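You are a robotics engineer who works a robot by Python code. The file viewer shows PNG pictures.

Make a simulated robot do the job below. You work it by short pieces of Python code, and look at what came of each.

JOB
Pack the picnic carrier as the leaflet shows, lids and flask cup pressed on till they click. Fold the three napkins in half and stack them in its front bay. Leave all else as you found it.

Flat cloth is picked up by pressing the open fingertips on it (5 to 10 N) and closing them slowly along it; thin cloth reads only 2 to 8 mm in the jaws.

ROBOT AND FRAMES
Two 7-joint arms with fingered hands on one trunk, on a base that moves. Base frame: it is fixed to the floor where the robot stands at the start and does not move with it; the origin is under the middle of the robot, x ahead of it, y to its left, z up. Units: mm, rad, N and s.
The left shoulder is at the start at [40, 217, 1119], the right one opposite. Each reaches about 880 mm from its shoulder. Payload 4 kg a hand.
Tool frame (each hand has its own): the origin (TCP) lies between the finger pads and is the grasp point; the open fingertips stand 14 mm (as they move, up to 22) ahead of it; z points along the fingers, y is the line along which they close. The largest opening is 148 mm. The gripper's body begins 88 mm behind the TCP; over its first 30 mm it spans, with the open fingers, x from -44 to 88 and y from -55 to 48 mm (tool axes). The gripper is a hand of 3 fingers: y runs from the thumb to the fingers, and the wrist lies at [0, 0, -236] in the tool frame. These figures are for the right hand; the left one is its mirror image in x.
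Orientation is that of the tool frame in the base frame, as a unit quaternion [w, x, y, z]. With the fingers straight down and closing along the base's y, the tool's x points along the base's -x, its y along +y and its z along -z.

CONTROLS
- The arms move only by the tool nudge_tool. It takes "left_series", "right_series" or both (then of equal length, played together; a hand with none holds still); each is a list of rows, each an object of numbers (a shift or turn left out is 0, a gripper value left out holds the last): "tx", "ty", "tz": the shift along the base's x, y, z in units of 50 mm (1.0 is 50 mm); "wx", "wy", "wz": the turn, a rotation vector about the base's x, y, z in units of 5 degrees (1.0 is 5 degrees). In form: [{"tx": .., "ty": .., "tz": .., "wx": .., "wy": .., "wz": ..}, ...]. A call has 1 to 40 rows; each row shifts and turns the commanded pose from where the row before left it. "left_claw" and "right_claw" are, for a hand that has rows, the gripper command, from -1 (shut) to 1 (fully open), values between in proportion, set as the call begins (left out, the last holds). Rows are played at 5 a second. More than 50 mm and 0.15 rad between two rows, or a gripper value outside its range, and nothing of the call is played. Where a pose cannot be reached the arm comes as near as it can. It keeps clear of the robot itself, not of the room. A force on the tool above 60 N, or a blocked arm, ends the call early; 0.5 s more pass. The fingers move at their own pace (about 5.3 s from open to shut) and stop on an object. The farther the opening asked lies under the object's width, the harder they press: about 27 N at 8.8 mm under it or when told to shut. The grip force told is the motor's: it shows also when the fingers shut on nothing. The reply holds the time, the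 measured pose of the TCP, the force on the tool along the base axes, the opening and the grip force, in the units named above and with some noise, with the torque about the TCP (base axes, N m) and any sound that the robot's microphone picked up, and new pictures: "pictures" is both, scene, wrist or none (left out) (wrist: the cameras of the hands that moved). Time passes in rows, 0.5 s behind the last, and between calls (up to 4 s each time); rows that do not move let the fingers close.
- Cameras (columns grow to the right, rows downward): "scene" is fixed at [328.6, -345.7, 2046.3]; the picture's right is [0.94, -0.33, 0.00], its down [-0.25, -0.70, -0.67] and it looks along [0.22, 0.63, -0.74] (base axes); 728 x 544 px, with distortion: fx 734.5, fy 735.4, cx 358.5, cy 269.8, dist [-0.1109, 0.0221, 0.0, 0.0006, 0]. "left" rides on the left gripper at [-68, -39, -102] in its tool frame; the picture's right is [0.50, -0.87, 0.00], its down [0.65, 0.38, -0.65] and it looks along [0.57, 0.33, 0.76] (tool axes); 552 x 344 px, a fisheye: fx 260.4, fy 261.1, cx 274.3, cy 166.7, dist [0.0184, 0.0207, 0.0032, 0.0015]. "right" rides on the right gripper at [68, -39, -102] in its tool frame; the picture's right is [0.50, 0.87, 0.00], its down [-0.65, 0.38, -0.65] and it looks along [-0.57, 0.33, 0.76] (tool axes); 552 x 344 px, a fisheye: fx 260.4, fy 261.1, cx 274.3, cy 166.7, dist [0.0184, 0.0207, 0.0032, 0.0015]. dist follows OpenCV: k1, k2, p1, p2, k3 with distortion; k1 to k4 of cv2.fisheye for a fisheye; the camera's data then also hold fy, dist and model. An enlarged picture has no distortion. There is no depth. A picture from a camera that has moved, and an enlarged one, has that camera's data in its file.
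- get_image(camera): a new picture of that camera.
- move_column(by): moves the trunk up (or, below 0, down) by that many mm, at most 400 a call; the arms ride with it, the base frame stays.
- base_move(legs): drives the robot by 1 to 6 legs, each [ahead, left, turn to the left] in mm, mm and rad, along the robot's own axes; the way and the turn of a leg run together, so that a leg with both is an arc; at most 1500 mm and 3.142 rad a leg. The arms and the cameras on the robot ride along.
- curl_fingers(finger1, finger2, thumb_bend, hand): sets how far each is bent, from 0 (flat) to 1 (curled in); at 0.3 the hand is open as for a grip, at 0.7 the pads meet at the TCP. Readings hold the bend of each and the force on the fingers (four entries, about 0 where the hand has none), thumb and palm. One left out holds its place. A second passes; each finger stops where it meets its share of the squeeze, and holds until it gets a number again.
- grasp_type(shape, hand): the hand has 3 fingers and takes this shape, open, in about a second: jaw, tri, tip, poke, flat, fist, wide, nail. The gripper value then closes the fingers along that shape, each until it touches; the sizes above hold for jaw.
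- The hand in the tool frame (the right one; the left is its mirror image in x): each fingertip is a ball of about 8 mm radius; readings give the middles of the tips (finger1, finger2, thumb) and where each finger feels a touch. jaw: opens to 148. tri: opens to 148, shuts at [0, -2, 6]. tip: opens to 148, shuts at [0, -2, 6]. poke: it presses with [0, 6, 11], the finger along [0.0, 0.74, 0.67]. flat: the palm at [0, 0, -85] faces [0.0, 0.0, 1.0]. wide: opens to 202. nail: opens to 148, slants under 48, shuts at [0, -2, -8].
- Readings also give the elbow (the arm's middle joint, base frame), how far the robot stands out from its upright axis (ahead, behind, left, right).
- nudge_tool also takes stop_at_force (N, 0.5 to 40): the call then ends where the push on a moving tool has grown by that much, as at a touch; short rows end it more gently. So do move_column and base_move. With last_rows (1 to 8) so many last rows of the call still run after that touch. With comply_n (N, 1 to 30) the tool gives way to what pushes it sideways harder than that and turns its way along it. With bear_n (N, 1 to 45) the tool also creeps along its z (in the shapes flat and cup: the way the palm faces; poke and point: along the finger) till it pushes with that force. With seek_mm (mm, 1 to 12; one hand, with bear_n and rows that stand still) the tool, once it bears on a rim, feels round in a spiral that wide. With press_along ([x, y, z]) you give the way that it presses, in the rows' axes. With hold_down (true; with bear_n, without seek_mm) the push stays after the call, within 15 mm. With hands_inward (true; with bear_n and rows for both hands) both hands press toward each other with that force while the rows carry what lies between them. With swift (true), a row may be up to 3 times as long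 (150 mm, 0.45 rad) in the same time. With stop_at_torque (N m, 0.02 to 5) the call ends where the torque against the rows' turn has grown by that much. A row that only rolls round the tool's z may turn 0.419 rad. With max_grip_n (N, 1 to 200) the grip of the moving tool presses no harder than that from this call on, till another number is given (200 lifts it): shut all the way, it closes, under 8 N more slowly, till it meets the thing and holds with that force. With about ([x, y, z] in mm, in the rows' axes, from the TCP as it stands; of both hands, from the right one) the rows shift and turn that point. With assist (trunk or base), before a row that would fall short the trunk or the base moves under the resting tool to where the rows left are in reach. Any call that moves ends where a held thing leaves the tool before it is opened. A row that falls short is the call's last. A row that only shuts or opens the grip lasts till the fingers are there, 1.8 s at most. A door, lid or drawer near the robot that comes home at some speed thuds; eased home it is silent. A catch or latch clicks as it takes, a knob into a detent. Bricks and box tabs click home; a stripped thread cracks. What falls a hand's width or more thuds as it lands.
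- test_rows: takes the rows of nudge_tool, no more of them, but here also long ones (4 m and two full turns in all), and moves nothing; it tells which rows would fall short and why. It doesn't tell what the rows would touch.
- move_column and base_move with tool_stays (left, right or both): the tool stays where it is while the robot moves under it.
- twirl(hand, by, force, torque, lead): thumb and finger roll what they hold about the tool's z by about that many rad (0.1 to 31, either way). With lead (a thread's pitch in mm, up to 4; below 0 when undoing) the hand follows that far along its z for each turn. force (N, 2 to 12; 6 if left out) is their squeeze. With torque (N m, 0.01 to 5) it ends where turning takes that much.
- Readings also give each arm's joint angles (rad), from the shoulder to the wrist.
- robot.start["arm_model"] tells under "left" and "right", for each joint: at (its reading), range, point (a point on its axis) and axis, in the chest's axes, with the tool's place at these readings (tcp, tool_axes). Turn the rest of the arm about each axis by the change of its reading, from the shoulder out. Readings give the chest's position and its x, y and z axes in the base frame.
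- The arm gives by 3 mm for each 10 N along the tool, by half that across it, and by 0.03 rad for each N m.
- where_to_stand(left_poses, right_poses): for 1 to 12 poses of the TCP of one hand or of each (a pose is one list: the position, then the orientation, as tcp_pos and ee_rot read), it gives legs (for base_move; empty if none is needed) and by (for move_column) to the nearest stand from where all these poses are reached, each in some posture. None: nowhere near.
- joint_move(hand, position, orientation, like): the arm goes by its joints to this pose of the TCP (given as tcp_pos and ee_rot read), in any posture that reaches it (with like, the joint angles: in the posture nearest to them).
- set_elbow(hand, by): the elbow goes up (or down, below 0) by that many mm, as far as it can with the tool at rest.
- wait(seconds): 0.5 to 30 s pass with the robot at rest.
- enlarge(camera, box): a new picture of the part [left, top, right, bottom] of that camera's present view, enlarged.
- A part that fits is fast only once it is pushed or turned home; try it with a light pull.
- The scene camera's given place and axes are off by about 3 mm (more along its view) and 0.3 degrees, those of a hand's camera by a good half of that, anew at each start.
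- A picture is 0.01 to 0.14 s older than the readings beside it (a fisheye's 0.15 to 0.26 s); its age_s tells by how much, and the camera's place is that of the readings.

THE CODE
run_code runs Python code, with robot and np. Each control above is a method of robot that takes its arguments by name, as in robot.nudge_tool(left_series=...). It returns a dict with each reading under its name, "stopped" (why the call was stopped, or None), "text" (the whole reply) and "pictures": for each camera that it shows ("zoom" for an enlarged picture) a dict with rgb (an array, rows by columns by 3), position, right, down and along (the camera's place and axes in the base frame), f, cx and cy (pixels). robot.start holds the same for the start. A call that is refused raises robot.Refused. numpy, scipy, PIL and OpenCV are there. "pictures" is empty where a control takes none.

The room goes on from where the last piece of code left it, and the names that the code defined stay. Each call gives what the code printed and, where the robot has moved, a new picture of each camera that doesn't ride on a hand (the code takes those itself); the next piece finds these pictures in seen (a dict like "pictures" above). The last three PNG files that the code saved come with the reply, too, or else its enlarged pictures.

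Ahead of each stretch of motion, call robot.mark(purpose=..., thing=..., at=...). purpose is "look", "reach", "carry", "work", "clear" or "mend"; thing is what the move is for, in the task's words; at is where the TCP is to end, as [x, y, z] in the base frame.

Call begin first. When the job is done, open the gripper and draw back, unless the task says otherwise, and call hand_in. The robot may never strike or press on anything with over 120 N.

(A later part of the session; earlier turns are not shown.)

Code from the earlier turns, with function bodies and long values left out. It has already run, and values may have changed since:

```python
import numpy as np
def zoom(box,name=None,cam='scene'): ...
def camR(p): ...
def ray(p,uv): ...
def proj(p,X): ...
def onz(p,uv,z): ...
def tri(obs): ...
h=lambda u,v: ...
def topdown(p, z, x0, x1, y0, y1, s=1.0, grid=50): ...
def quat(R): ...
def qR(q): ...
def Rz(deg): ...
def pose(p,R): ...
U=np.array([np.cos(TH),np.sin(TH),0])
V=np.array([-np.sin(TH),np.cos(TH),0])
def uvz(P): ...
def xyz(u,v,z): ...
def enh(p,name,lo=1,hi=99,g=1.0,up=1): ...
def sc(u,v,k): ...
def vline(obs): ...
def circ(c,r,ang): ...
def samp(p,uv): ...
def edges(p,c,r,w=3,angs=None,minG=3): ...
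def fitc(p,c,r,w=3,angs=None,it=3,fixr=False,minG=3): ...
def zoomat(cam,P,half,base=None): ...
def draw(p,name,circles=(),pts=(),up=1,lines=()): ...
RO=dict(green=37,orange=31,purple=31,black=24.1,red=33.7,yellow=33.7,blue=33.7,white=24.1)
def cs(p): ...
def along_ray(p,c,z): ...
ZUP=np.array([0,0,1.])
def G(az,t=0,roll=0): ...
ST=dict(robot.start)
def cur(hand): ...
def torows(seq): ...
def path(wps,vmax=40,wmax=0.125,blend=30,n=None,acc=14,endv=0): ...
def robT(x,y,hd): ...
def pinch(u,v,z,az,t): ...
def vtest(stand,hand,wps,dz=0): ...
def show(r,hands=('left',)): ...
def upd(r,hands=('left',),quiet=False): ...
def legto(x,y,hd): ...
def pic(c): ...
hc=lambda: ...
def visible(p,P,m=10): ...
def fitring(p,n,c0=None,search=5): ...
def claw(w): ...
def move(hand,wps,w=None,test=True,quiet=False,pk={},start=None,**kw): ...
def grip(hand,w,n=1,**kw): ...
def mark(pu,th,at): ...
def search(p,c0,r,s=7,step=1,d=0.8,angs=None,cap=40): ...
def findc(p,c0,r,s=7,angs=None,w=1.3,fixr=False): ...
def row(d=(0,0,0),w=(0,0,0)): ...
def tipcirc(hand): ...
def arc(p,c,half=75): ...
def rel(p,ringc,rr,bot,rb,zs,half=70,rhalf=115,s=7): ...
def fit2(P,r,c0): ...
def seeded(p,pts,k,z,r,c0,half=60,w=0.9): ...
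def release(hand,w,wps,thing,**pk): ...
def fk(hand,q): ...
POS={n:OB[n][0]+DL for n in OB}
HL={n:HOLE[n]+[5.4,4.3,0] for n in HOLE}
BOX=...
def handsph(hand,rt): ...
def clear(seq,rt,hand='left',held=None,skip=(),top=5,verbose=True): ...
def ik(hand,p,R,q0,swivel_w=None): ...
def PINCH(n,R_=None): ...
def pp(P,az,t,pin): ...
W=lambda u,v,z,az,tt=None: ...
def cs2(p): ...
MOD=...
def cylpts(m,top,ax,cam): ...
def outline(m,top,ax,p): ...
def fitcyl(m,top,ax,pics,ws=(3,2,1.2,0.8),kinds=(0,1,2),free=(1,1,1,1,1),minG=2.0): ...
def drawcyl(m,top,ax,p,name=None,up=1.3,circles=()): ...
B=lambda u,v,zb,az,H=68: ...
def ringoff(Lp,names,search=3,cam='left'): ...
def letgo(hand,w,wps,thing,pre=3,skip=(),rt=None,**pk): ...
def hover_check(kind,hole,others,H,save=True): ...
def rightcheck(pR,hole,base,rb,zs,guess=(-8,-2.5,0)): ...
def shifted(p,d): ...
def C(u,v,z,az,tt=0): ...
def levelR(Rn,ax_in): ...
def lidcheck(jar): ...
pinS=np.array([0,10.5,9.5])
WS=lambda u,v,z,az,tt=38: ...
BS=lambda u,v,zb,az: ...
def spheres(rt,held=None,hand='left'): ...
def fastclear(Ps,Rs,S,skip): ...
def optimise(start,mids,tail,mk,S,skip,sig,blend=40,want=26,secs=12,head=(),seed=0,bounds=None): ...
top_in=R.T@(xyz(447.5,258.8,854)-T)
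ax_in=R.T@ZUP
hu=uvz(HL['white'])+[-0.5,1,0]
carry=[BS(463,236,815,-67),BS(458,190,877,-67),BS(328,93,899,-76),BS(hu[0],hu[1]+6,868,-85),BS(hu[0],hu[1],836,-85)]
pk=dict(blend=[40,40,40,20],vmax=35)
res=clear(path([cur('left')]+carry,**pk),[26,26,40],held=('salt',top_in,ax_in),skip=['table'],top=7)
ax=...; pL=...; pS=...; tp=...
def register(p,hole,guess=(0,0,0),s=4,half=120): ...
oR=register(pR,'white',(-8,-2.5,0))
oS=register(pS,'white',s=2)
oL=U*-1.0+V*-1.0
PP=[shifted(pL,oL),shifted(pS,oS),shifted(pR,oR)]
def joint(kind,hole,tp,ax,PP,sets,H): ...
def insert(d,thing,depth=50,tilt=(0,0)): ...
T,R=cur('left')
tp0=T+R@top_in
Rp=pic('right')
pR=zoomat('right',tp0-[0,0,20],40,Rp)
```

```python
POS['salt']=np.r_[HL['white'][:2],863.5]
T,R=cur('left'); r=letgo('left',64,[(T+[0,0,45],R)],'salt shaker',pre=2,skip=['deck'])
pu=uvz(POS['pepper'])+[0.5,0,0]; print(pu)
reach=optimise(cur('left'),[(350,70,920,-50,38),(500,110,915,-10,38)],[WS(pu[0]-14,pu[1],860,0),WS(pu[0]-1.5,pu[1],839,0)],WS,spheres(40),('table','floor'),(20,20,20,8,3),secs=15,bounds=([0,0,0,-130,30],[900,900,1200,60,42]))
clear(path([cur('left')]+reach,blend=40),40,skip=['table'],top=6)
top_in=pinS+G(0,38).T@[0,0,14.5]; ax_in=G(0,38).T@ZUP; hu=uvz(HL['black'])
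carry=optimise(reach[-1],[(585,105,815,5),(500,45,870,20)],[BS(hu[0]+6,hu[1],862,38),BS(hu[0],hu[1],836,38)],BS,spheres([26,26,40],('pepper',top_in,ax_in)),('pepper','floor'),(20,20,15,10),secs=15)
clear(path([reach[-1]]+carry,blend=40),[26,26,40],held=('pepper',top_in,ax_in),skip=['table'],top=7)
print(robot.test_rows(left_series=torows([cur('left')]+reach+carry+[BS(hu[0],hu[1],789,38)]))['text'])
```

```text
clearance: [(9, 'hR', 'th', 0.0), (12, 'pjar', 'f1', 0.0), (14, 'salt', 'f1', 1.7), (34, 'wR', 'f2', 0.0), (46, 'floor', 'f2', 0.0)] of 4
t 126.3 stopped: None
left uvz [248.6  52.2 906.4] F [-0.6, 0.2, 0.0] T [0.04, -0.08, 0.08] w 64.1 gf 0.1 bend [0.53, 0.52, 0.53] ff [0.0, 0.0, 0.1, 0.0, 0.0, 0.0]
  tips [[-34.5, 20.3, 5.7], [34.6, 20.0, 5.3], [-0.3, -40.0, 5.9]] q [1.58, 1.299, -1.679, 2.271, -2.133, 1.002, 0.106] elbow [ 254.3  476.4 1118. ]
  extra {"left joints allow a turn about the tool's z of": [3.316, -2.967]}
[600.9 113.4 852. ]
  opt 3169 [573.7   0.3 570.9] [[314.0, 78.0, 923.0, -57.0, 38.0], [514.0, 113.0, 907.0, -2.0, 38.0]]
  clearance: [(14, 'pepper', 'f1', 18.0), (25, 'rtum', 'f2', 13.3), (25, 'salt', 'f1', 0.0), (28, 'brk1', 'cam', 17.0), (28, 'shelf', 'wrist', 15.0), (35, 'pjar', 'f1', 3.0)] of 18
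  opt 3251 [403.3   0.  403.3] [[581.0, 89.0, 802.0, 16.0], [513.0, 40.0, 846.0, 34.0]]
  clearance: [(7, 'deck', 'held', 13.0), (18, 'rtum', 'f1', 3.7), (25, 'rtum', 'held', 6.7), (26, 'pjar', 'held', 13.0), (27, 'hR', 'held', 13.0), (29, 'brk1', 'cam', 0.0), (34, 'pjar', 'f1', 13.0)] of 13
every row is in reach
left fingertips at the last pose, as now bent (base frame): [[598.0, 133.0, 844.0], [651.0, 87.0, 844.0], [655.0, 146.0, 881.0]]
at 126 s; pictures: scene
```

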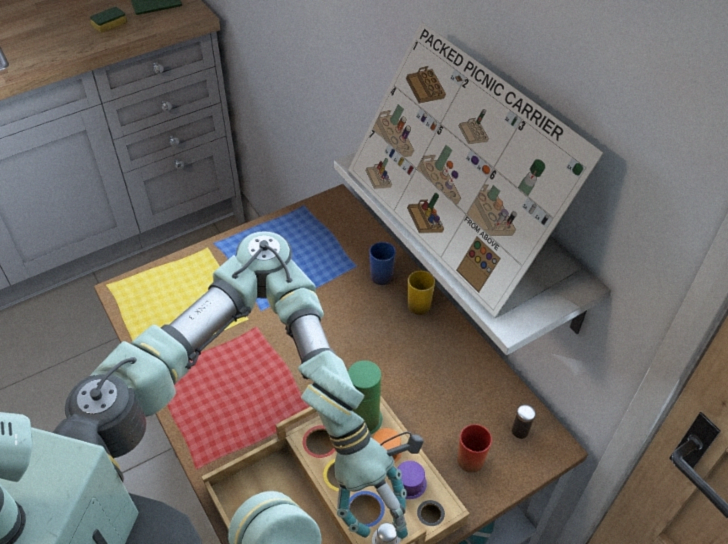

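```python
mark('reach','pepper shaker',reach[-1][0])
r=move('left',reach,pk=dict(blend=40))
T,R=cur('left'); Lp=pic('left')
p=zoomat('left',POS['pepper']-[0,0,25],85,Lp); tp,ax,q=fitcyl(MOD['shaker'],POS['pepper'],ZUP,[p],ws=(4,3,2,1.2,.8),free=(1,1,0,0,0),minG=1); print(uvz(tp),q,'rel pinch',uvz(tp)-uvz(T+R@pinS))
drawcyl(MOD['shaker'],tp,ax,p,'a.png'); tp_b=tp.copy()
```

```text
t 130.6 stopped: None
left uvz [602.  113.9 852.1] F [-1.0, -0.3, -0.1] T [0.15, -0.1, 0.05] w 63.8 gf 0.0 bend [0.53, 0.52, 0.53] ff [0.1, 0.0, 0.1, 0.0, 0.0, 0.1]
  tips [[-34.5, 20.3, 5.7], [34.6, 20.0, 5.3], [-0.3, -40.0, 5.9]] q [1.445, 0.899, -1.607, 1.141, -2.583, 1.316, 0.859] elbow [ 285.5  336.6 1086. ]
  extra {"left joints allow a turn about the tool's z of": [4.189, -2.269]}
  rows 18 err [ 0.1  0.5 -0.9] [-0.2  0.1 -0.1]
[601.5 113.4 852. ] 0.8 rel pinch [ 2.  -0.4 13.8]
at 131 s; pictures: scene, a.png
```

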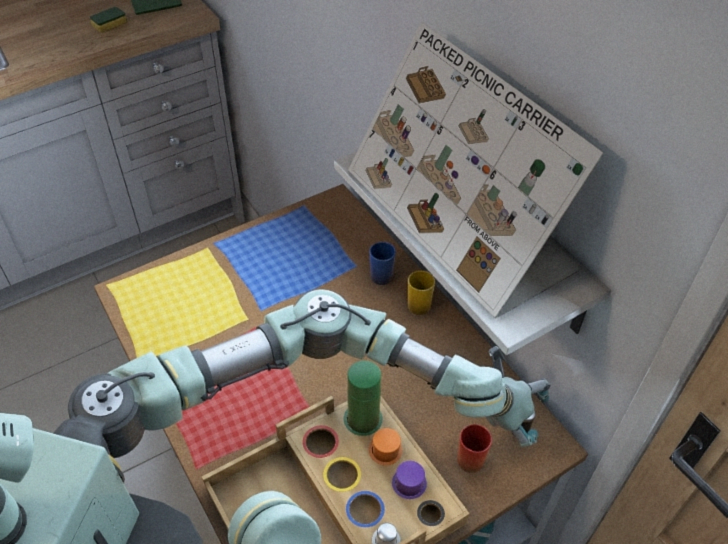

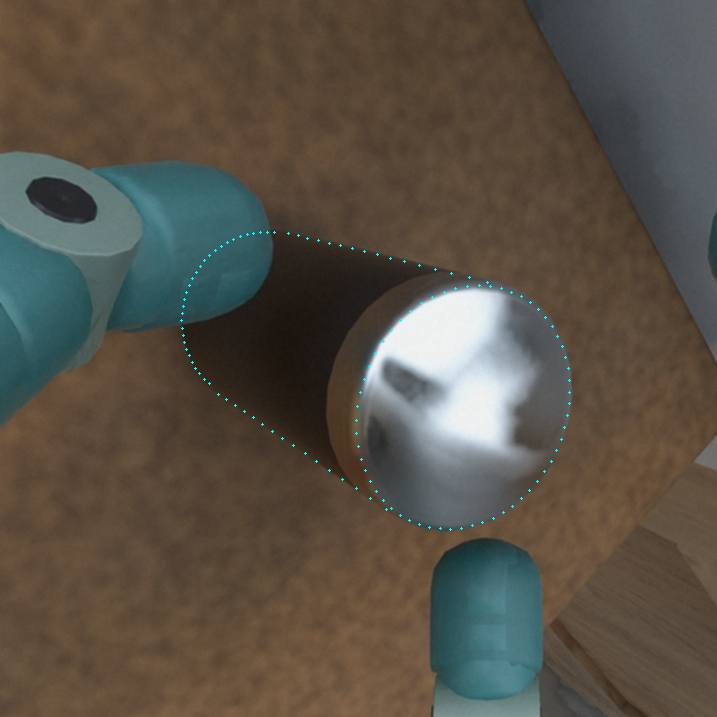

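```python
mark('reach','pepper shaker',cur('left')[0])
r=upd(robot.curl_fingers(finger1=0.72,finger2=0.72,hand='left'))
T,R=cur('left'); Lp=pic('left')
pL=zoomat('left',tp-[0,0,25],85,Lp)
tp,ax,q=fitcyl(MOD['shaker'],tp+U*4-V*1+[0,0,1],ZUP,[pL],ws=(3,2,1.2,.8),free=(1,1,0,1,0),minG=1); print(uvz(tp),'tilt',np.degrees([ax@U,ax@V]),q,'base',uvz(tp-73*ax)); drawcyl(MOD['shaker'],tp,ax,pL,'a.png')
top_in=R.T@(tp-T); ax_in=R.T@ZUP
hu=uvz(HL['black'])+[-2,0,0]
carry=[BS(584,89,804,16),BS(513,38,850,34),BS(hu[0]+8,hu[1],862,38),BS(hu[0],hu[1],836,38)]
pk=dict(blend=[40,40,20],vmax=35)
res=clear(path([cur('left')]+carry,**pk),[26,26,40],held=('pepper',top_in,ax_in),skip=['table'],top=7)
if min(ST['left_finger forces'][:2])>4 and min(x[0] for x in res if x[1] not in('deck',))>=12:
    mark('carry','pepper shaker',carry[-1][0]-[0,0,46])
    r=move('left',carry,pk=pk)
    tp,ax,ro,pL,pS,pR=hover_check('shaker','black',['white','blue','purple'],73)
```

```text
t 131.7 stopped: None
left uvz [602.1 113.8 851.9] F [-0.8, -0.4, 0.0] T [0.16, -0.08, 0.07] w 38.6 gf 7.5 bend [0.6, 0.6, 0.53] ff [7.2, 7.0, 0.0, 0.0, 0.1, 0.0]
  tips [[-21.4, 9.2, 9.2], [21.6, 9.3, 9.6], [-0.3, -40.0, 5.9]] q [1.445, 0.899, -1.607, 1.141, -2.583, 1.318, 0.86] elbow [ 285.5  336.6 1086. ]
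  extra {'left_mean force': [-0.8, -0.29, -0.13], 'left_touch': [[-16.0, 7.8, 9.6], [16.9, 7.9, 10.2], None], 'right_mean force': [0.22, 0.16, 0.12]}
[606.1 111.9 853. ] tilt [ 0.8 -0.2] 0.62 base [605.1 112.1 780. ]
  clearance: [(7, 'deck', 'held', 14.0), (17, 'rtum', 'f1', 3.3), (26, 'hR', 'held', 14.0), (26, 'pjar', 'held', 14.0), (26, 'rtum', 'held', 7.7), (30, 'brk1', 'cam', 0.0), (37, 'shelf', 'wrist', 2.7)] of 14
t 135.1 stopped: None
left uvz [335.4  50.4 908.8] F [-0.2, -0.1, -1.1] T [0.13, -0.03, 0.01] w 38.6 gf 7.5 bend [0.6, 0.6, 0.53] ff [7.1, 7.2, 0.0, 0.1, 0.0, 0.2]
  tips [[-21.4, 9.2, 9.2], [21.6, 9.3, 9.6], [-0.3, -40.0, 5.9]] q [1.843, 0.56, -2.065, 1.738, -2.529, 2.189, 1.799] elbow [ 265.7  222.3 1194. ]
  extra {'left_touch': [[-17.1, 7.7, 9.7], [15.9, 7.8, 10.0], None], "left joints allow a turn about the tool's z of": [5.061, -1.396]}
  rows 14 err [-0.7 -0.5  0.8] [ 0.1 -0.1 -0.3]
top [338.1  52.1 912.2] tilt [ 2.2 -0. ] 0.8 base [335.3  52.1 839.2] moved in hand [-1.8  0.5  2.3]
  white off uv [-2.2  0.2] dr -0.09 q 0.72 90
  blue off uv [-2.  -0.1] dr -0.18 q 1.0 90
  purple off uv [-2.4 -0.1] dr -0.13 q 0.73 89
  black off uv [ 3.2 -3. ] dr 1.08 q 0.46 90
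base - HL (u,v) [-7.2  0.5 10.2]
at 135 s; pictures: scene, a.png, b.png, c.png
```

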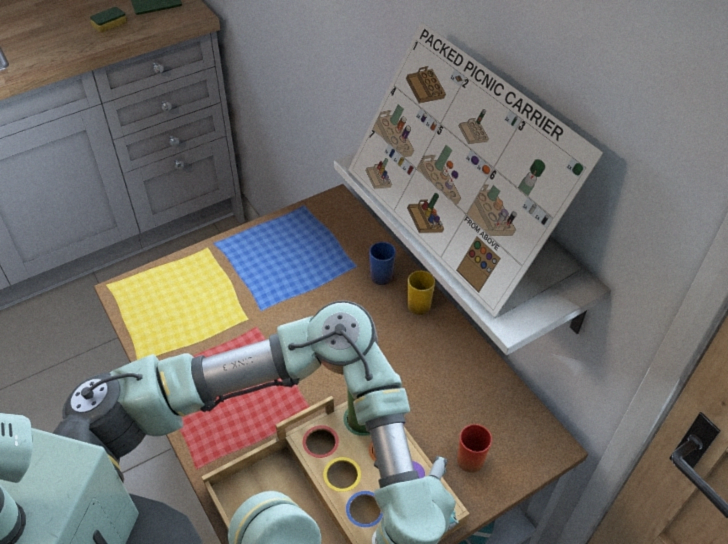

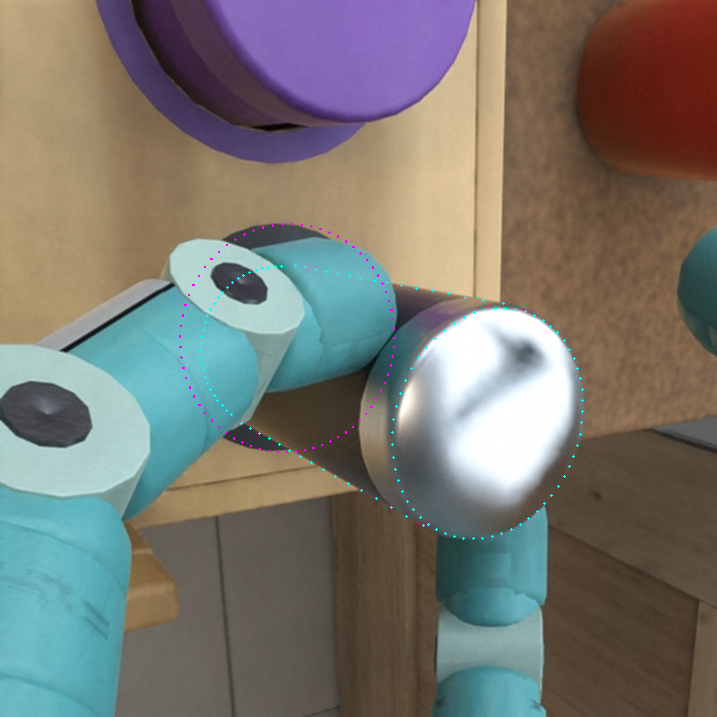

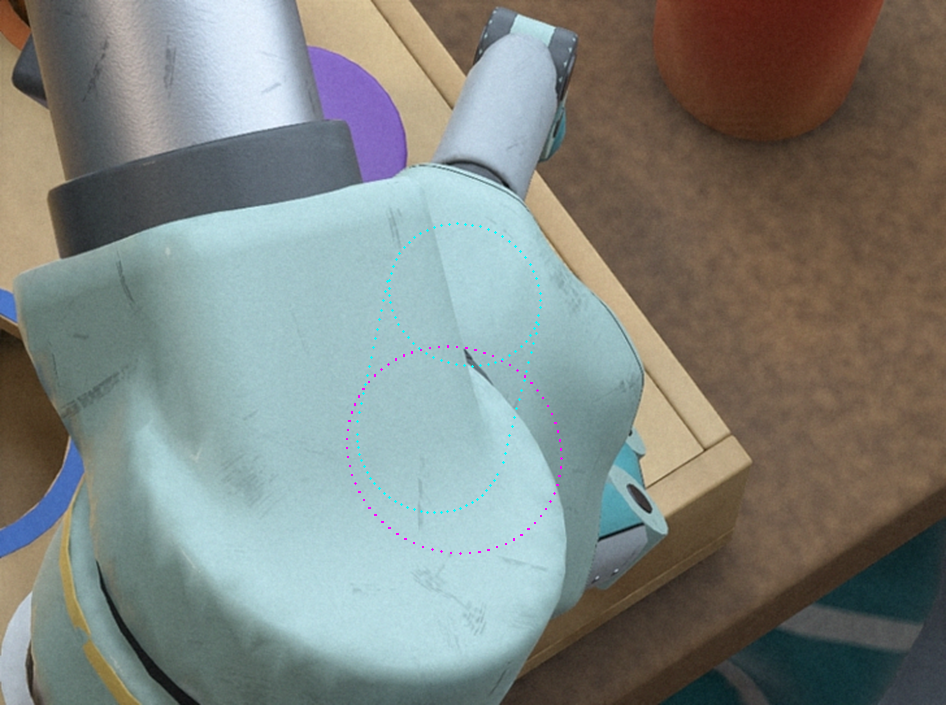

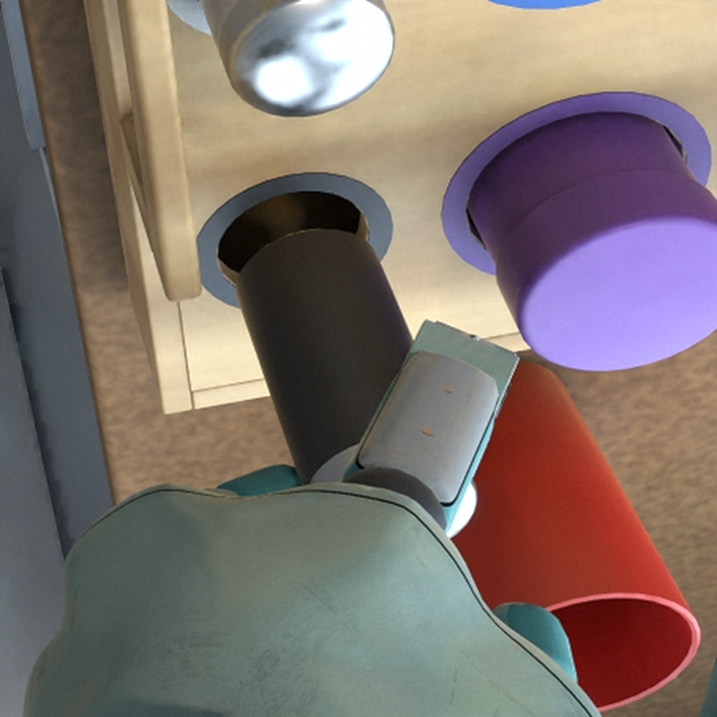

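```python
oR=register(pR,'black',(-8,-2,0)); oL=U*-2.4+V*0.3
PP=[shifted(pL,oL),shifted(pR,oR)]
for kinds in ((0,2),(0,1,2)):
    tp2,ax2,q=fitcyl(MOD['shaker'],tp-oL,ZUP,PP,ws=(4,3,2,1.2,0.8),kinds=kinds,minG=1.2); base=tp2-73*ax2
    print(kinds,'top',uvz(tp2)-uvz(HL['black']),'tilt',np.degrees([ax2@U,ax2@V]),q,'base',uvz(base)-uvz(HL['black']))
drawcyl(MOD['shaker'],tp2,ax2,PP[0],'a.png',circles=[(HL['black'],24.1)],up=1.6); drawcyl(MOD['shaker'],tp2,ax2,PP[1],'b.png',circles=[(HL['black'],24.1)],up=1.6)
for z in (837,839,841):
    b,q,E=seeded(PP[1],[(245,268),(275,240),(320,229),(355,234),(376,252)],1.3,z,16.2,HL['black']); print(z,uvz(b)-uvz(HL['black']),q)
```

```text
reg black [-8.  -0.7] 0.89
(0, 2) top [-2.3  0.3 83.6] tilt [1.2 0.4] 0.76 base [-3.8 -0.3 10.6]
(0, 1, 2) top [-3.2  0.4 85.1] tilt [-1.7  0.2] 0.67 base [-1.   0.  12.1]
837 [3.5 1.2 8. ] 0.9512195121951219
839 [ 1.4  0.8 10. ] 0.926829268292683
841 [-0.7  0.4 12. ] 0.926829268292683
at 135 s; pictures: a.png, b.png
```

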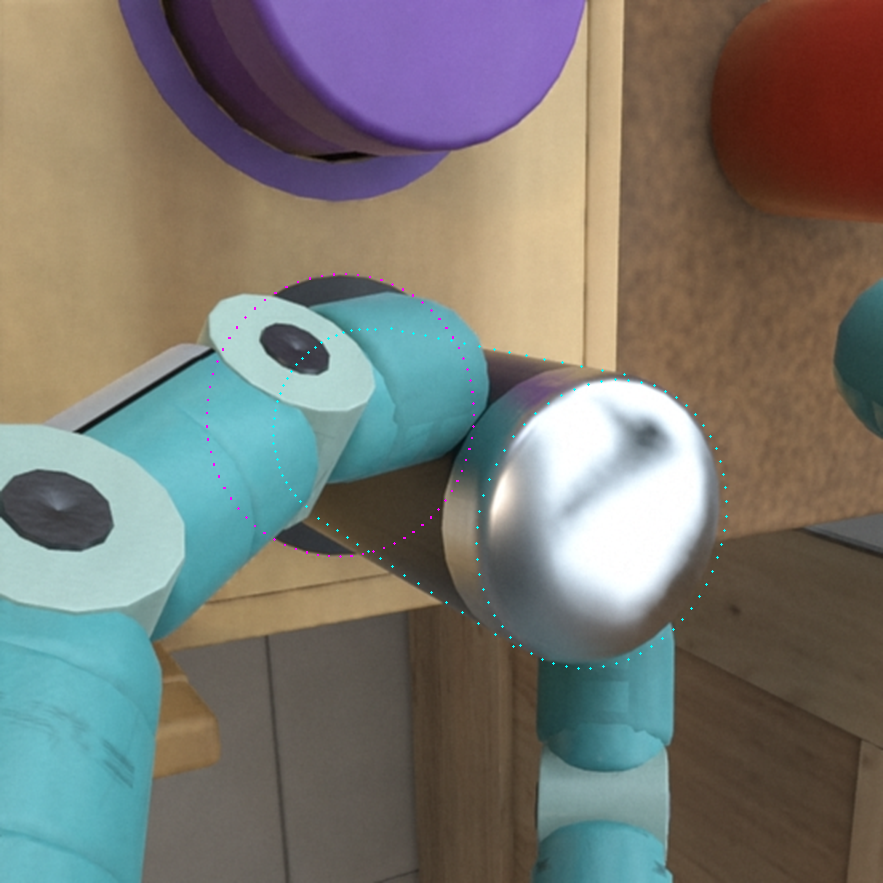

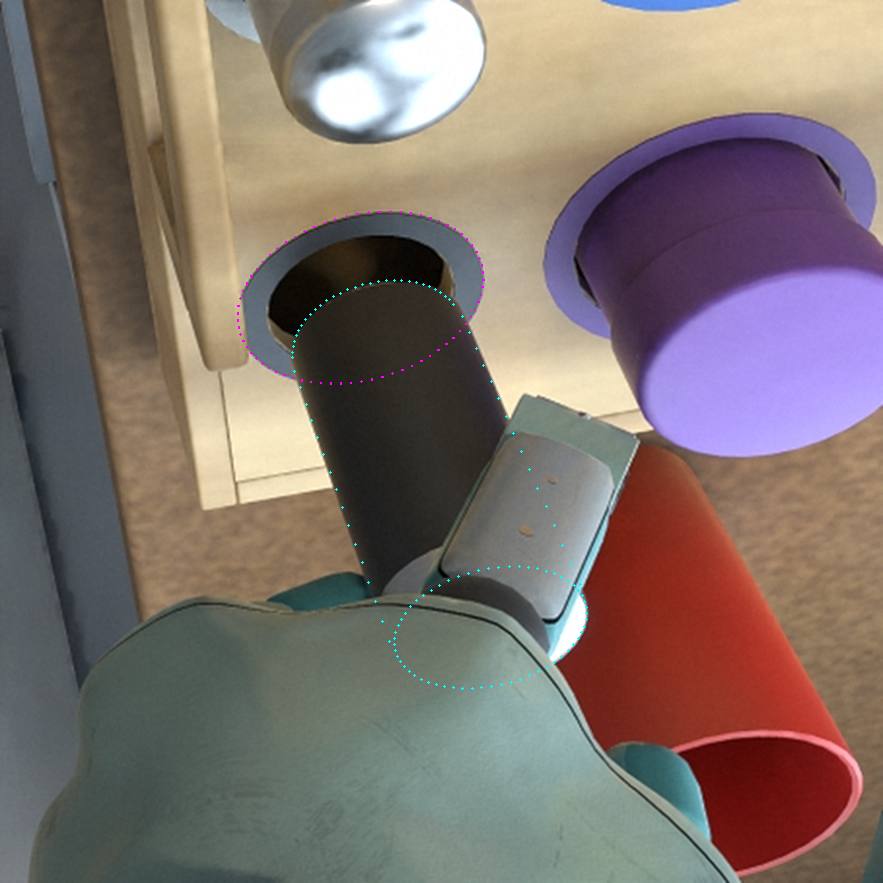

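```python
r=insert(U*3.0+V*0.1,'pepper shaker',50,(0.5,0))
T,R=cur('left'); tp0=T+R@top_in; print('top',uvz(tp0))
Lp=pic('left'); pL=zoomat('left',tp0-[0,0,20],80,Lp); draw(pL,'a.png',up=1.3)
```

```text
t 138.4 stopped: stopped in row 13 (left hand): the force on the tool changed by as much as was asked; the commanded pose now lies on the row's line, as far along as the tool got
left uvz [339.   50.  860.1] F [-0.2, 0.2, -0.3] T [0.07, 0.0, 0.01] w 37.5 gf 7.2 bend [0.61, 0.61, 0.53] ff [7.7, 7.7, 0.0, 0.0, 0.0, 0.0]
  tips [[-22.3, 8.2, 8.9], [22.0, 8.6, 8.9], [-0.3, -40.0, 5.9]] q [1.735, 0.555, -2.063, 1.705, -2.573, 2.126, 1.859] elbow [ 268.6  216.6 1159. ]
  extra {'left_touch': [[-17.0, 7.5, 10.0], [16.2, 7.6, 9.7], None], "left joints allow a turn about the tool's z of": [5.061, -1.396], 'stopped in row 13 (left hand)': "the force on the tool changed by as much as was asked; the commanded pose now lies on the row's line, as far along as the tool got"}
top [343.3  50.9 861.1]
at 138 s; pictures: scene, a.png
```

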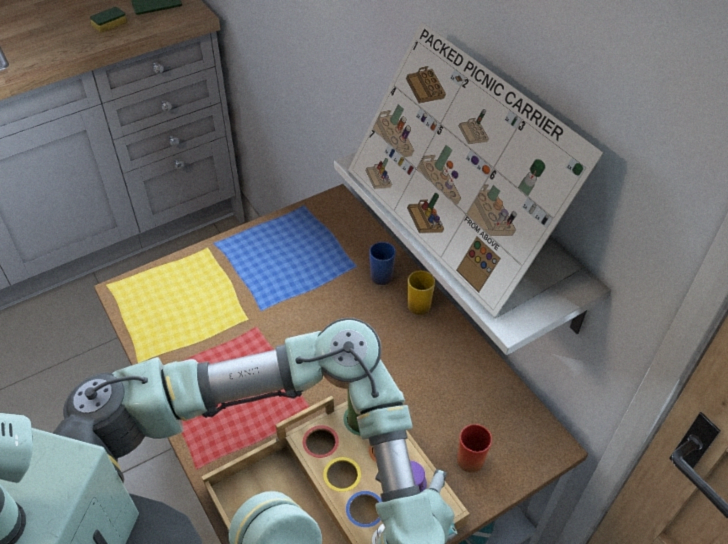

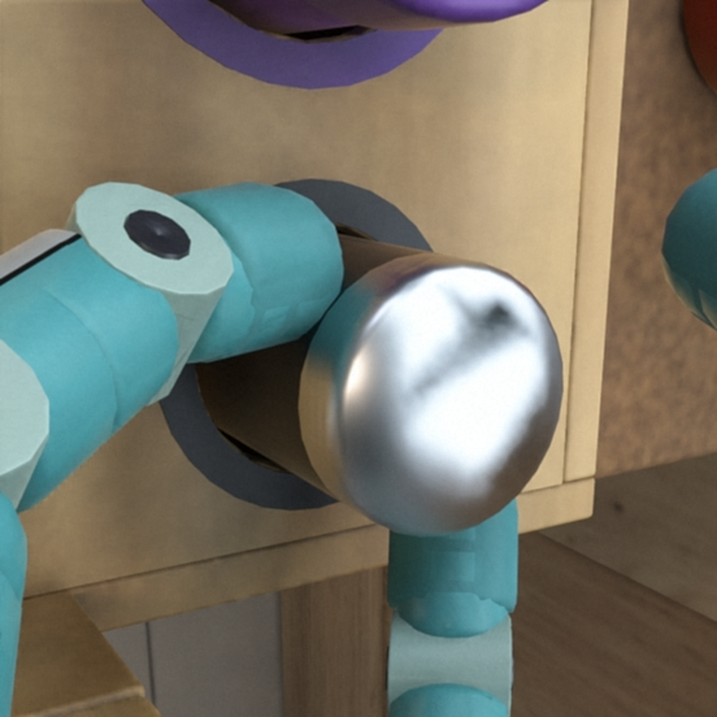

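```python
POS['pepper']=np.r_[HL['black'][:2],863.5]
T,R=cur('left'); r=letgo('left',54,[(T+[0,0,45],R)],'pepper shaker',pre=2,skip=['deck'])
pinT=np.array([0,18,9.5]); TB=dict(red='rtum',yellow='ytum',blue='btum'); keep=dict(POS)
azs=(-130,-110,-90,-70,-50,-30,-15,0,15,30,50,70)
for hole,others in (('red',()),('red',('yellow',)),('yellow',()),('yellow',('red',)),('yellow',('red','blue')),('blue',()),('blue',('yellow',))):
    for o in others: POS[TB[o]]=np.r_[HL[o][:2],878]
    out=[]
    for az in azs:
        w=pp(np.r_[HL[hole][:2],867],az,38,pinT); res=clear([w,w],[46,46,46],skip=['deck','table','floor'],verbose=False); out.append('%d:%d%s'%(az,res[0][0],res[0][1][:3]))
    print(hole,others,*out); POS.update(keep)
for n in TB.values():
    out=[]
    for az in azs:
        w=pp(np.r_[POS[n][:2],856],az,38,pinT); res=clear([w,w],52,skip=[n,'table'],verbose=False); out.append('%d:%d%s'%(az,res[0][0],res[0][1][:3]))
    print(n,*out)
```

```text
clearance: [(2, 'salt', 'f1', 0.0), (10, 'pepper', 'f2', 0.0), (25, 'hR', 'f2', 0.7), (25, 'pjar', 'th', 0.0), (56, 'table', 'f2', 0.0)] of 4
t 140.8 stopped: None
left uvz [339.   50.9 905.8] F [-0.2, -0.5, -0.2] T [0.13, 0.0, 0.01] w 54.0 gf 0.0 bend [0.55, 0.55, 0.56] ff [0.1, 0.0, 0.0, 0.1, 0.0, 0.0]
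  tips [[-30.4, 16.9, 5.3], [29.7, 17.7, 5.3], [0.2, -35.3, 5.4]] q [1.836, 0.564, -2.066, 1.728, -2.529, 2.176, 1.796] elbow [ 265.9  223.2 1192. ]
  extra {"left joints allow a turn about the tool's z of": [5.061, -1.396]}
red () -130:-21fla -110:-7fla -90:0fla -70:6hL -50:-2hL -30:-7hL -15:-7hL 0:-7hL 15:-7hL 30:-1hL 50:11hL 70:22fla
red ('yellow',) -130:-21fla -110:-7fla -90:0fla -70:6hL -50:-2hL -30:-7hL -15:-7hL 0:-7hL 15:-8ytu 30:-8ytu 50:-2ytu 70:10ytu
yellow () -130:-8fla -110:-7fla -90:6fla -70:4fla -50:11fla -30:31fla -15:44oja 0:42oja 15:39fla 30:33fla 50:33fla 70:26oja
yellow ('red',) -130:-8fla -110:-7fla -90:6fla -70:4fla -50:0rtu -30:-8rtu -15:-9rtu 0:-3rtu 15:4rtu 30:14rtu 50:29rtu 70:25rtu
yellow ('red', 'blue') -130:-8fla -110:-7fla -90:6fla -70:4fla -50:0rtu -30:-8rtu -15:-9rtu 0:-3rtu 15:-8btu 30:-8btu 50:-1btu 70:11btu
blue () -130:17pja -110:14pja -90:16pja -70:24pja -50:34sal -30:20sal -15:9sal 0:1sal 15:-1sal 30:2sal 50:11sal 70:24sal
blue ('yellow',) -130:-1ytu -110:11ytu -90:16pja -70:12ytu -50:0ytu -30:-7ytu -15:-8ytu 0:-2ytu 15:-1sal 30:2sal 50:11sal 70:24sal
rtum -130:4brk -110:19she -90:19she -70:32dec -50:36pja -30:44dec -15:50dec 0:58dec 15:50dec 30:43pja 50:36pja 70:32dec
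ytum -130:-56brk -110:-44brk -90:-38brk -70:-10brk -50:-6brk -30:-6brk -15:-6brk 0:4brk 15:20brk 30:19she 50:19she 70:19she
btum -130:-6brk -110:-2brk -90:20brk -70:33brk -50:32brk -30:32brk -15:26she 0:27she 15:25she 30:21she 50:17ytu 70:15brk
at 141 s; pictures: scene
```

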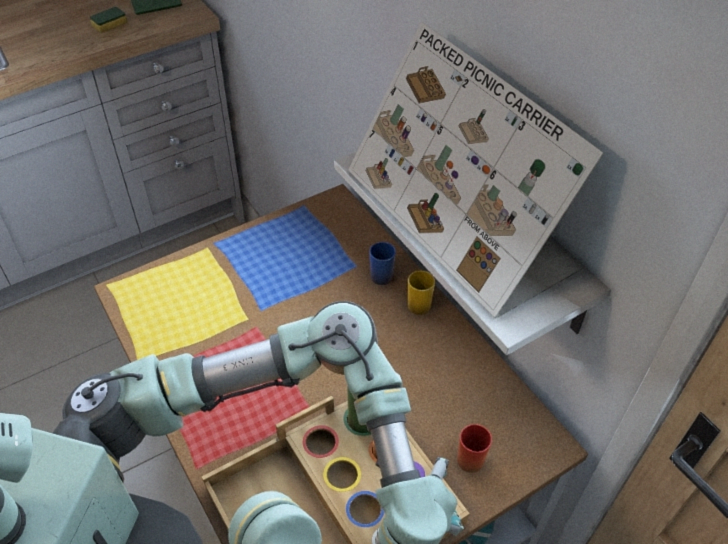

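```python
BOX['brk1']=([695,135,1000],[730,185,1130]); BOX['brk2']=([695,520,1000],[730,580,1130]); BOX['shelf']=([478,95,1126],[730,618,1400])
for tt in (22,28):
    out=[]
    for az in (40,50,60,70,80,90):
        w=pp(np.r_[HL['red'][:2],867],az,tt,pinT); res=clear([w,w],[46,46,46],skip=['deck','table','floor'],verbose=False); out.append('%d:%d%s'%(az,res[0][0],res[0][1][:3]+res[0][2]))
    print(tt,*out)
for tt,az in ((25,55),(25,65),(38,60)):
    wps=[cur('left'),pp(np.r_[POS['rtum'][:2],900],10,tt,pinT),pp(xyz(260,170,980),az,tt,pinT),pp(np.r_[HL['red'][:2],930],az,tt,pinT),pp(np.r_[HL['red'][:2],867],az,tt,pinT)]
    print(tt,az,robot.test_rows(left_series=torows(wps))['text'].split('\n')[0], ik('left',*wps[-1],np.array([1.9,1,-2.1,2.1,-2.7,2.2,1.8]),1200))
for az in (40,50):
    wps=[cur('left'),pp(xyz(260,170,980),az,38,pinT),pp(np.r_[HL['yellow'][:2],930],az,38,pinT),pp(np.r_[HL['yellow'][:2],867],az,38,pinT)]
    print('yellow',az,robot.test_rows(left_series=torows(wps))['text'].split('\n')[0], ik('left',*wps[-1],np.array([1.9,1,-2.1,2.1,-2.7,2.2,1.8]),1200))
```

```text
22 40:5hLf1 50:11hLf1 60:18hLf1 70:22flaf2 80:17flaf2 90:10flaf2
28 40:5hLf1 50:11hLf1 60:18hLf1 70:22flaf2 80:17flaf2 90:12flaf2
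25 55 every row is in reach (array([ 2.2,  1.2, -2.5,  2.4, -2.4,  2. ,  2.2]), np.float64(0.0012365709408781527), array([ 254.3,  453.6, 1200. ]))
25 65 every row is in reach (array([ 2.2,  1.2, -2.5,  2.3, -2.3,  2. ,  2.4]), np.float64(0.0012695427414557712), array([ 256.3,  448.3, 1200. ]))
38 60 every row is in reach (array([ 2. ,  1. , -2.4,  2.4, -2.5,  2.2,  2.4]), np.float64(0.0012854871667739415), array([ 274.2,  382.1, 1200. ]))
yellow 40 every row is in reach (array([ 1.9,  0.8, -2.3,  2.4, -2.6,  2.2,  2.2]), np.float64(0.0010451580047321633), array([ 279.1,  314. , 1200. ]))
yellow 50 every row is in reach (array([ 1.9,  0.8, -2.2,  2.3, -2.5,  2.2,  2.3]), np.float64(0.001199876972976748), array([ 278.9,  307.4, 1200. ]))
at 141 s; pictures: scene
```

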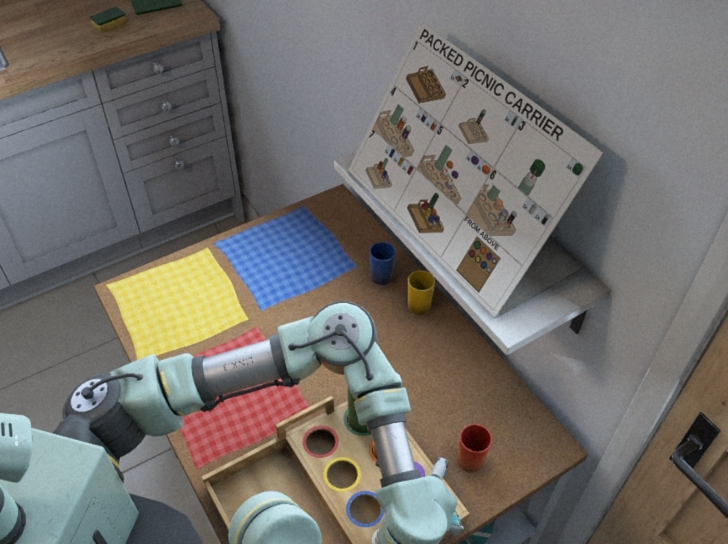

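```python
WT=lambda u,v,z,az,tt=38:pp(xyz(u,v,z),az,tt,pinT)
ru=uvz(POS['rtum'])+[0,0,0]; a=np.radians(28)
reach=[WT(420,85,918,32),WT(ru[0]-8*np.cos(a),ru[1]-8*np.sin(a),895,28),WT(ru[0]-1*np.cos(a),ru[1]-1*np.sin(a),856,28)]
pk=dict(blend=[30,20],vmax=25)
res=clear(path([cur('left')]+reach,**pk),52,skip=['table'],top=6)
def pregrasp(n,kind,pinp):
    T,R=cur('left'); Lp=pic('left')
    p=zoomat('left',POS[n]-[0,0,25],95,Lp); c,rr,q,E=findc(p,POS[n],28.8,s=5); print('rim',uvz(c),round(rr,2),round(q,2),'rel pinch',uvz(c)-uvz(T+R@pinp))
    tp,ax,q=fitcyl(MOD[kind],c,ZUP,[p],ws=(2,1.2,.8),minG=1); print('free fit',uvz(tp),np.degrees([ax@U,ax@V]),q)
    drawcyl(MOD[kind],tp,ax,p,'a.png'); return c,tp,ax
if res[0][0]>=7:
    mark('reach','red tumbler',reach[-1][0])
    r=move('left',reach,w=90,pk=pk)
    c,tp,ax=pregrasp('rtum','tum',pinT)
```

```text
clearance: [(11, 'rtum', 'f2', 10.0), (23, 'pjar', 'f1', 1.7), (31, 'pepper', 'f1', 1.3), (32, 'salt', 'f1', 0.0), (42, 'hR', 'f2', 0.0), (44, 'deck', 'f1', 10.0)] of 10
t 143.2 stopped: None
left uvz [485.5 117.3 874.8] F [-0.4, 0.1, -0.1] T [0.07, -0.03, 0.01] w 89.0 gf 0.1 bend [0.46, 0.46, 0.46] ff [0.1, 0.0, 0.1, 0.0, 0.0, 0.1]
  tips [[-46.8, 27.2, 6.2], [46.3, 26.0, 5.7], [0.2, -51.5, 5.7]] q [1.761, 0.805, -2.084, 1.508, -2.59, 1.792, 1.501] elbow [ 285.5  306.  1158. ]
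  extra {"left joints allow a turn about the tool's z of": [4.712, -1.745]}
  rows 10 err [-0.4  0.2  0.2] [ 0.   0.1 -0. ]
rim [479.9 113.7 867.2] 27.97 0.78 rel pinch [ 1.8  0.2 11. ]
free fit [482.  112.  864.1] [ 1.1 -0.9] 0.84
at 143 s; pictures: scene, a.png
```

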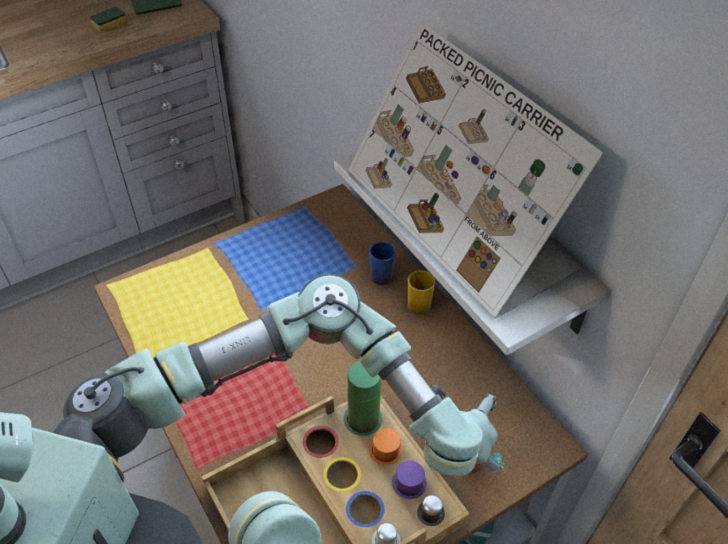

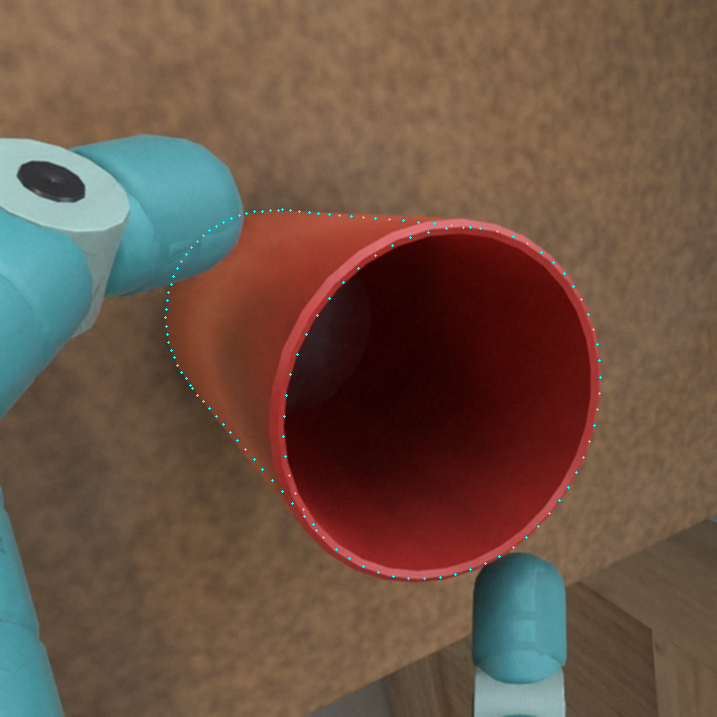

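```python
T,R=cur('left'); Lp=pic('left'); p=zoomat('left',POS['rtum']-[0,0,25],95,Lp)
c,rr,q,E=findc(p,POS['rtum'],27.0,s=3,w=0.7); print('inner rim',uvz(c),round(rr,2),round(q,2),'rel pinch',uvz(c)-uvz(T+R@pinT))
MOD['tum'].update(rt=round(rr,2),side=((4,28.6),(86,25.6)))
tpb,axb,q=fitcyl(MOD['tum'],c,ZUP,[p],ws=(1.2,.8),minG=1); print('free fit',uvz(tpb),np.degrees([axb@U,axb@V]),q)
mark('reach','red tumbler',T)
r=upd(robot.curl_fingers(finger1=0.66,finger2=0.66,hand='left'))
def aftergrasp(c):
    T,R=cur('left'); Lp=pic('left'); pL=zoomat('left',c-[0,0,25],95,Lp)
    c2=search(pL,c+R@[0,-2.5,3]*[1,1,0],MOD['tum']['rt'],s=6,d=0.6,cap=60)
    tp,ax,q=fitcyl(MOD['tum'],c2,ZUP,[pL],ws=(2,1.2,.8,.8),minG=1); print('held',uvz(tp),'tilt',np.degrees([ax@U,ax@V]),q,'base',uvz(tp-88*ax)); drawcyl(MOD['tum'],tp,ax,pL,'a.png')
    pS=cs2(zoomat('scene',tp-[0,0,40],45)); drawcyl(MOD['tum'],tp,ax,pS,'b.png')
    return tp,ax
tp,ax=aftergrasp(c)
```

```text
inner rim [479.5 114.1 867.2] 26.69 0.81 rel pinch [ 1.3  0.7 11. ]
free fit [479.6 113.9 866.7] [-0.3  0.2] 0.93
t 144.4 stopped: None
left uvz [485.5 116.9 874.4] F [-0.3, 0.0, -0.1] T [0.09, -0.01, 0.03] w 60.2 gf 7.6 bend [0.54, 0.54, 0.46] ff [7.2, 7.2, 0.1, 0.1, 0.0, 0.0]
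  tips [[-33.1, 15.2, 9.9], [33.1, 15.0, 9.8], [-0.3, -53.3, 6.1]] q [1.761, 0.805, -2.082, 1.506, -2.588, 1.791, 1.501] elbow [ 285.3  305.  1157. ]
  extra {'left_mean force': [-0.37, -0.01, -0.07], 'left_touch': [[-28.0, 14.5, 9.6], [28.2, 15.0, 8.9], None], 'right_mean force': [-0.12, 0.03, -0.05]}
held [484.4 114.9 870.2] tilt [-0.2 -0.3] 0.89 base [484.7 115.4 782.2]
at 144 s; pictures: scene, a.png, b.png
```

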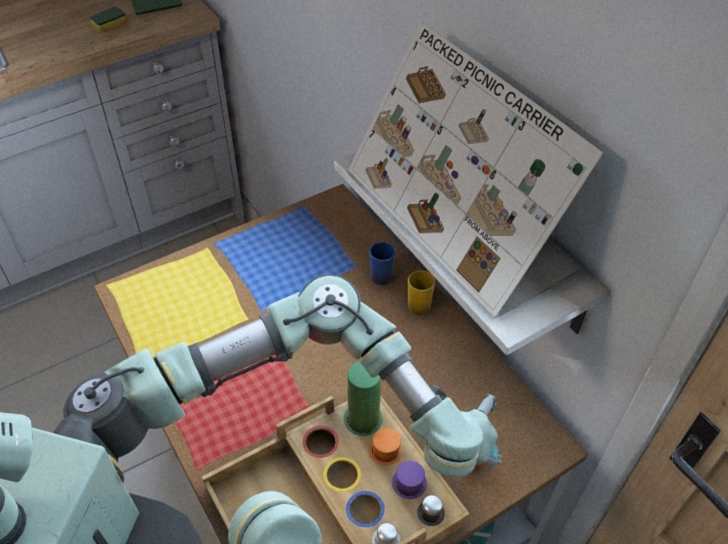

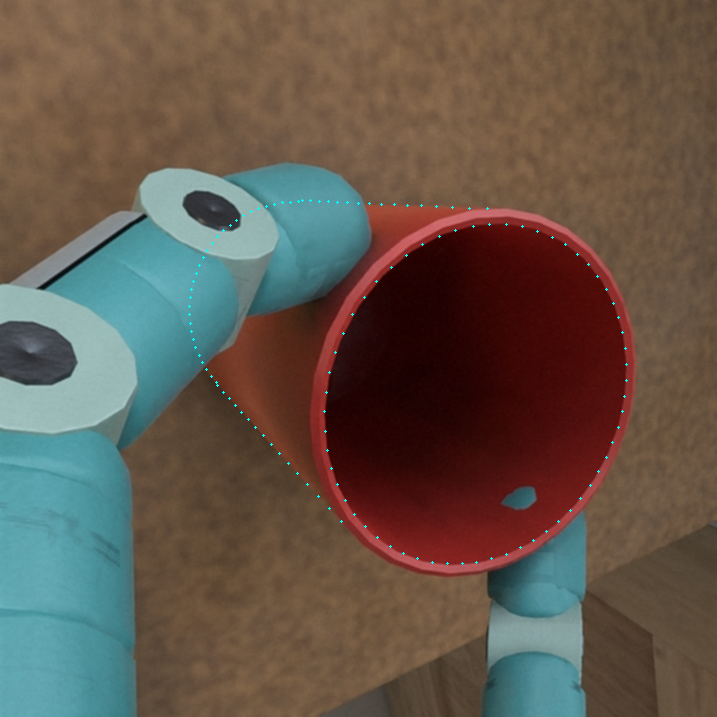

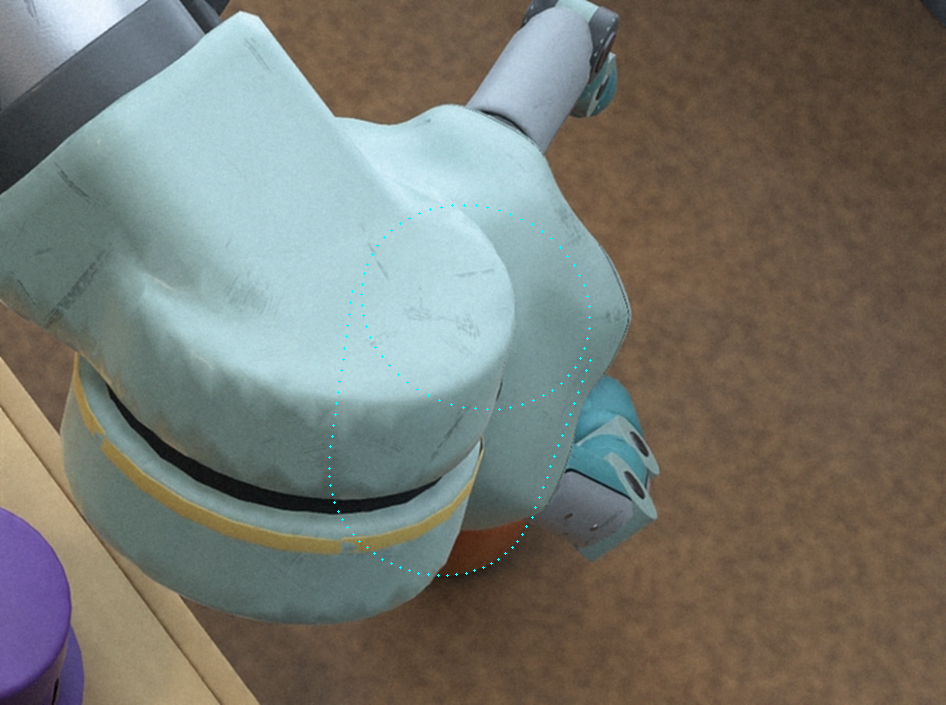

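```python
T,R=cur('left'); top_in=R.T@(tp-T); ax_in=R.T@ZUP
BT=lambda u,v,zb,az:pp(xyz(u,v,zb+88),az,38,top_in)
hu=uvz(HL['red'])+[-1,0.5,0]
carry=optimise(cur('left'),[(462,112,890,30),(285,140,895,45)],[BT(hu[0]-3,hu[1]-8,862,62),BT(hu[0],hu[1],836,62)],BT,spheres([36,36,53],('rtum',top_in,ax_in)),('rtum','floor'),(20,20,15,10),secs=15,want=22)
pk=dict(blend=40,vmax=35)
res=clear(path([cur('left')]+carry,**pk),[36,36,53],held=('rtum',top_in,ax_in),skip=['table'],top=7)
if min(x[0] for x in res if x[1] not in('deck',))>=10:
    mark('carry','red tumbler',carry[-1][0]-[0,0,46])
    r=move('left',carry,pk=pk)
    if r: tp,ax,ro,pL,pS,pR=hover_check('tum','red',['yellow','orange','green','blue'],88)
```

```text
opt 3281 [447.9   0.  447.9] [[416.0, 155.0, 881.0, 53.0], [300.0, 194.0, 898.0, 62.0]]
  clearance: [(7, 'deck', 'held', 14.0), (11, 'hL', 'held', 14.0), (21, 'flask', 'held', 9.3), (21, 'ojar', 'held', 5.7), (22, 'flask', 'th', 9.7), (24, 'pjar', 'held', 5.7), (34, 'wL', 'held', 14.0)] of 14
t 147.7 stopped: None
left uvz [245.  274.7 928.6] F [0.4, -0.2, -0.7] T [0.08, 0.08, 0.09] w 60.2 gf 7.8 bend [0.54, 0.53, 0.46] ff [7.5, 7.6, 0.0, 0.0, 0.0, 0.1]
  tips [[-33.1, 15.2, 9.9], [34.3, 15.6, 10.0], [-0.3, -53.3, 6.1]] q [2.058, 1.016, -2.201, 2.375, -2.505, 2.468, 2.18] elbow [ 270.6  394.6 1204. ]
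  extra {'left_touch': [[-26.5, 15.5, 9.6], [28.5, 15.2, 8.6], None], "left joints allow a turn about the tool's z of": [5.411, -1.047]}
  rows 14 err [ 0.1 -0.2  0.4] [ 0.1  0.2 -0.2]
top [243.6 272.  927.1] tilt [-0.3 -0.4] 0.78 base [244.  272.7 839.1] moved in hand [-1.5 -0.7  2.7]
  yellow off uv [-2.7  2.1] dr -0.47 q 0.76 90
  orange off uv [-3.1  2.8] dr 0.25 q 0.64 88
  green off uv [-1.5  1.4] dr 0.03 q 0.46 71
  blue off uv [-3.3  3.1] dr -0.03 q 0.75 76
  red off uv [-2.6  1.5] dr -0.52 q 0.39 85
base - HL (u,v) [-2.1  0.5 10.1]
at 148 s; pictures: scene, a.png, b.png, c.png
```

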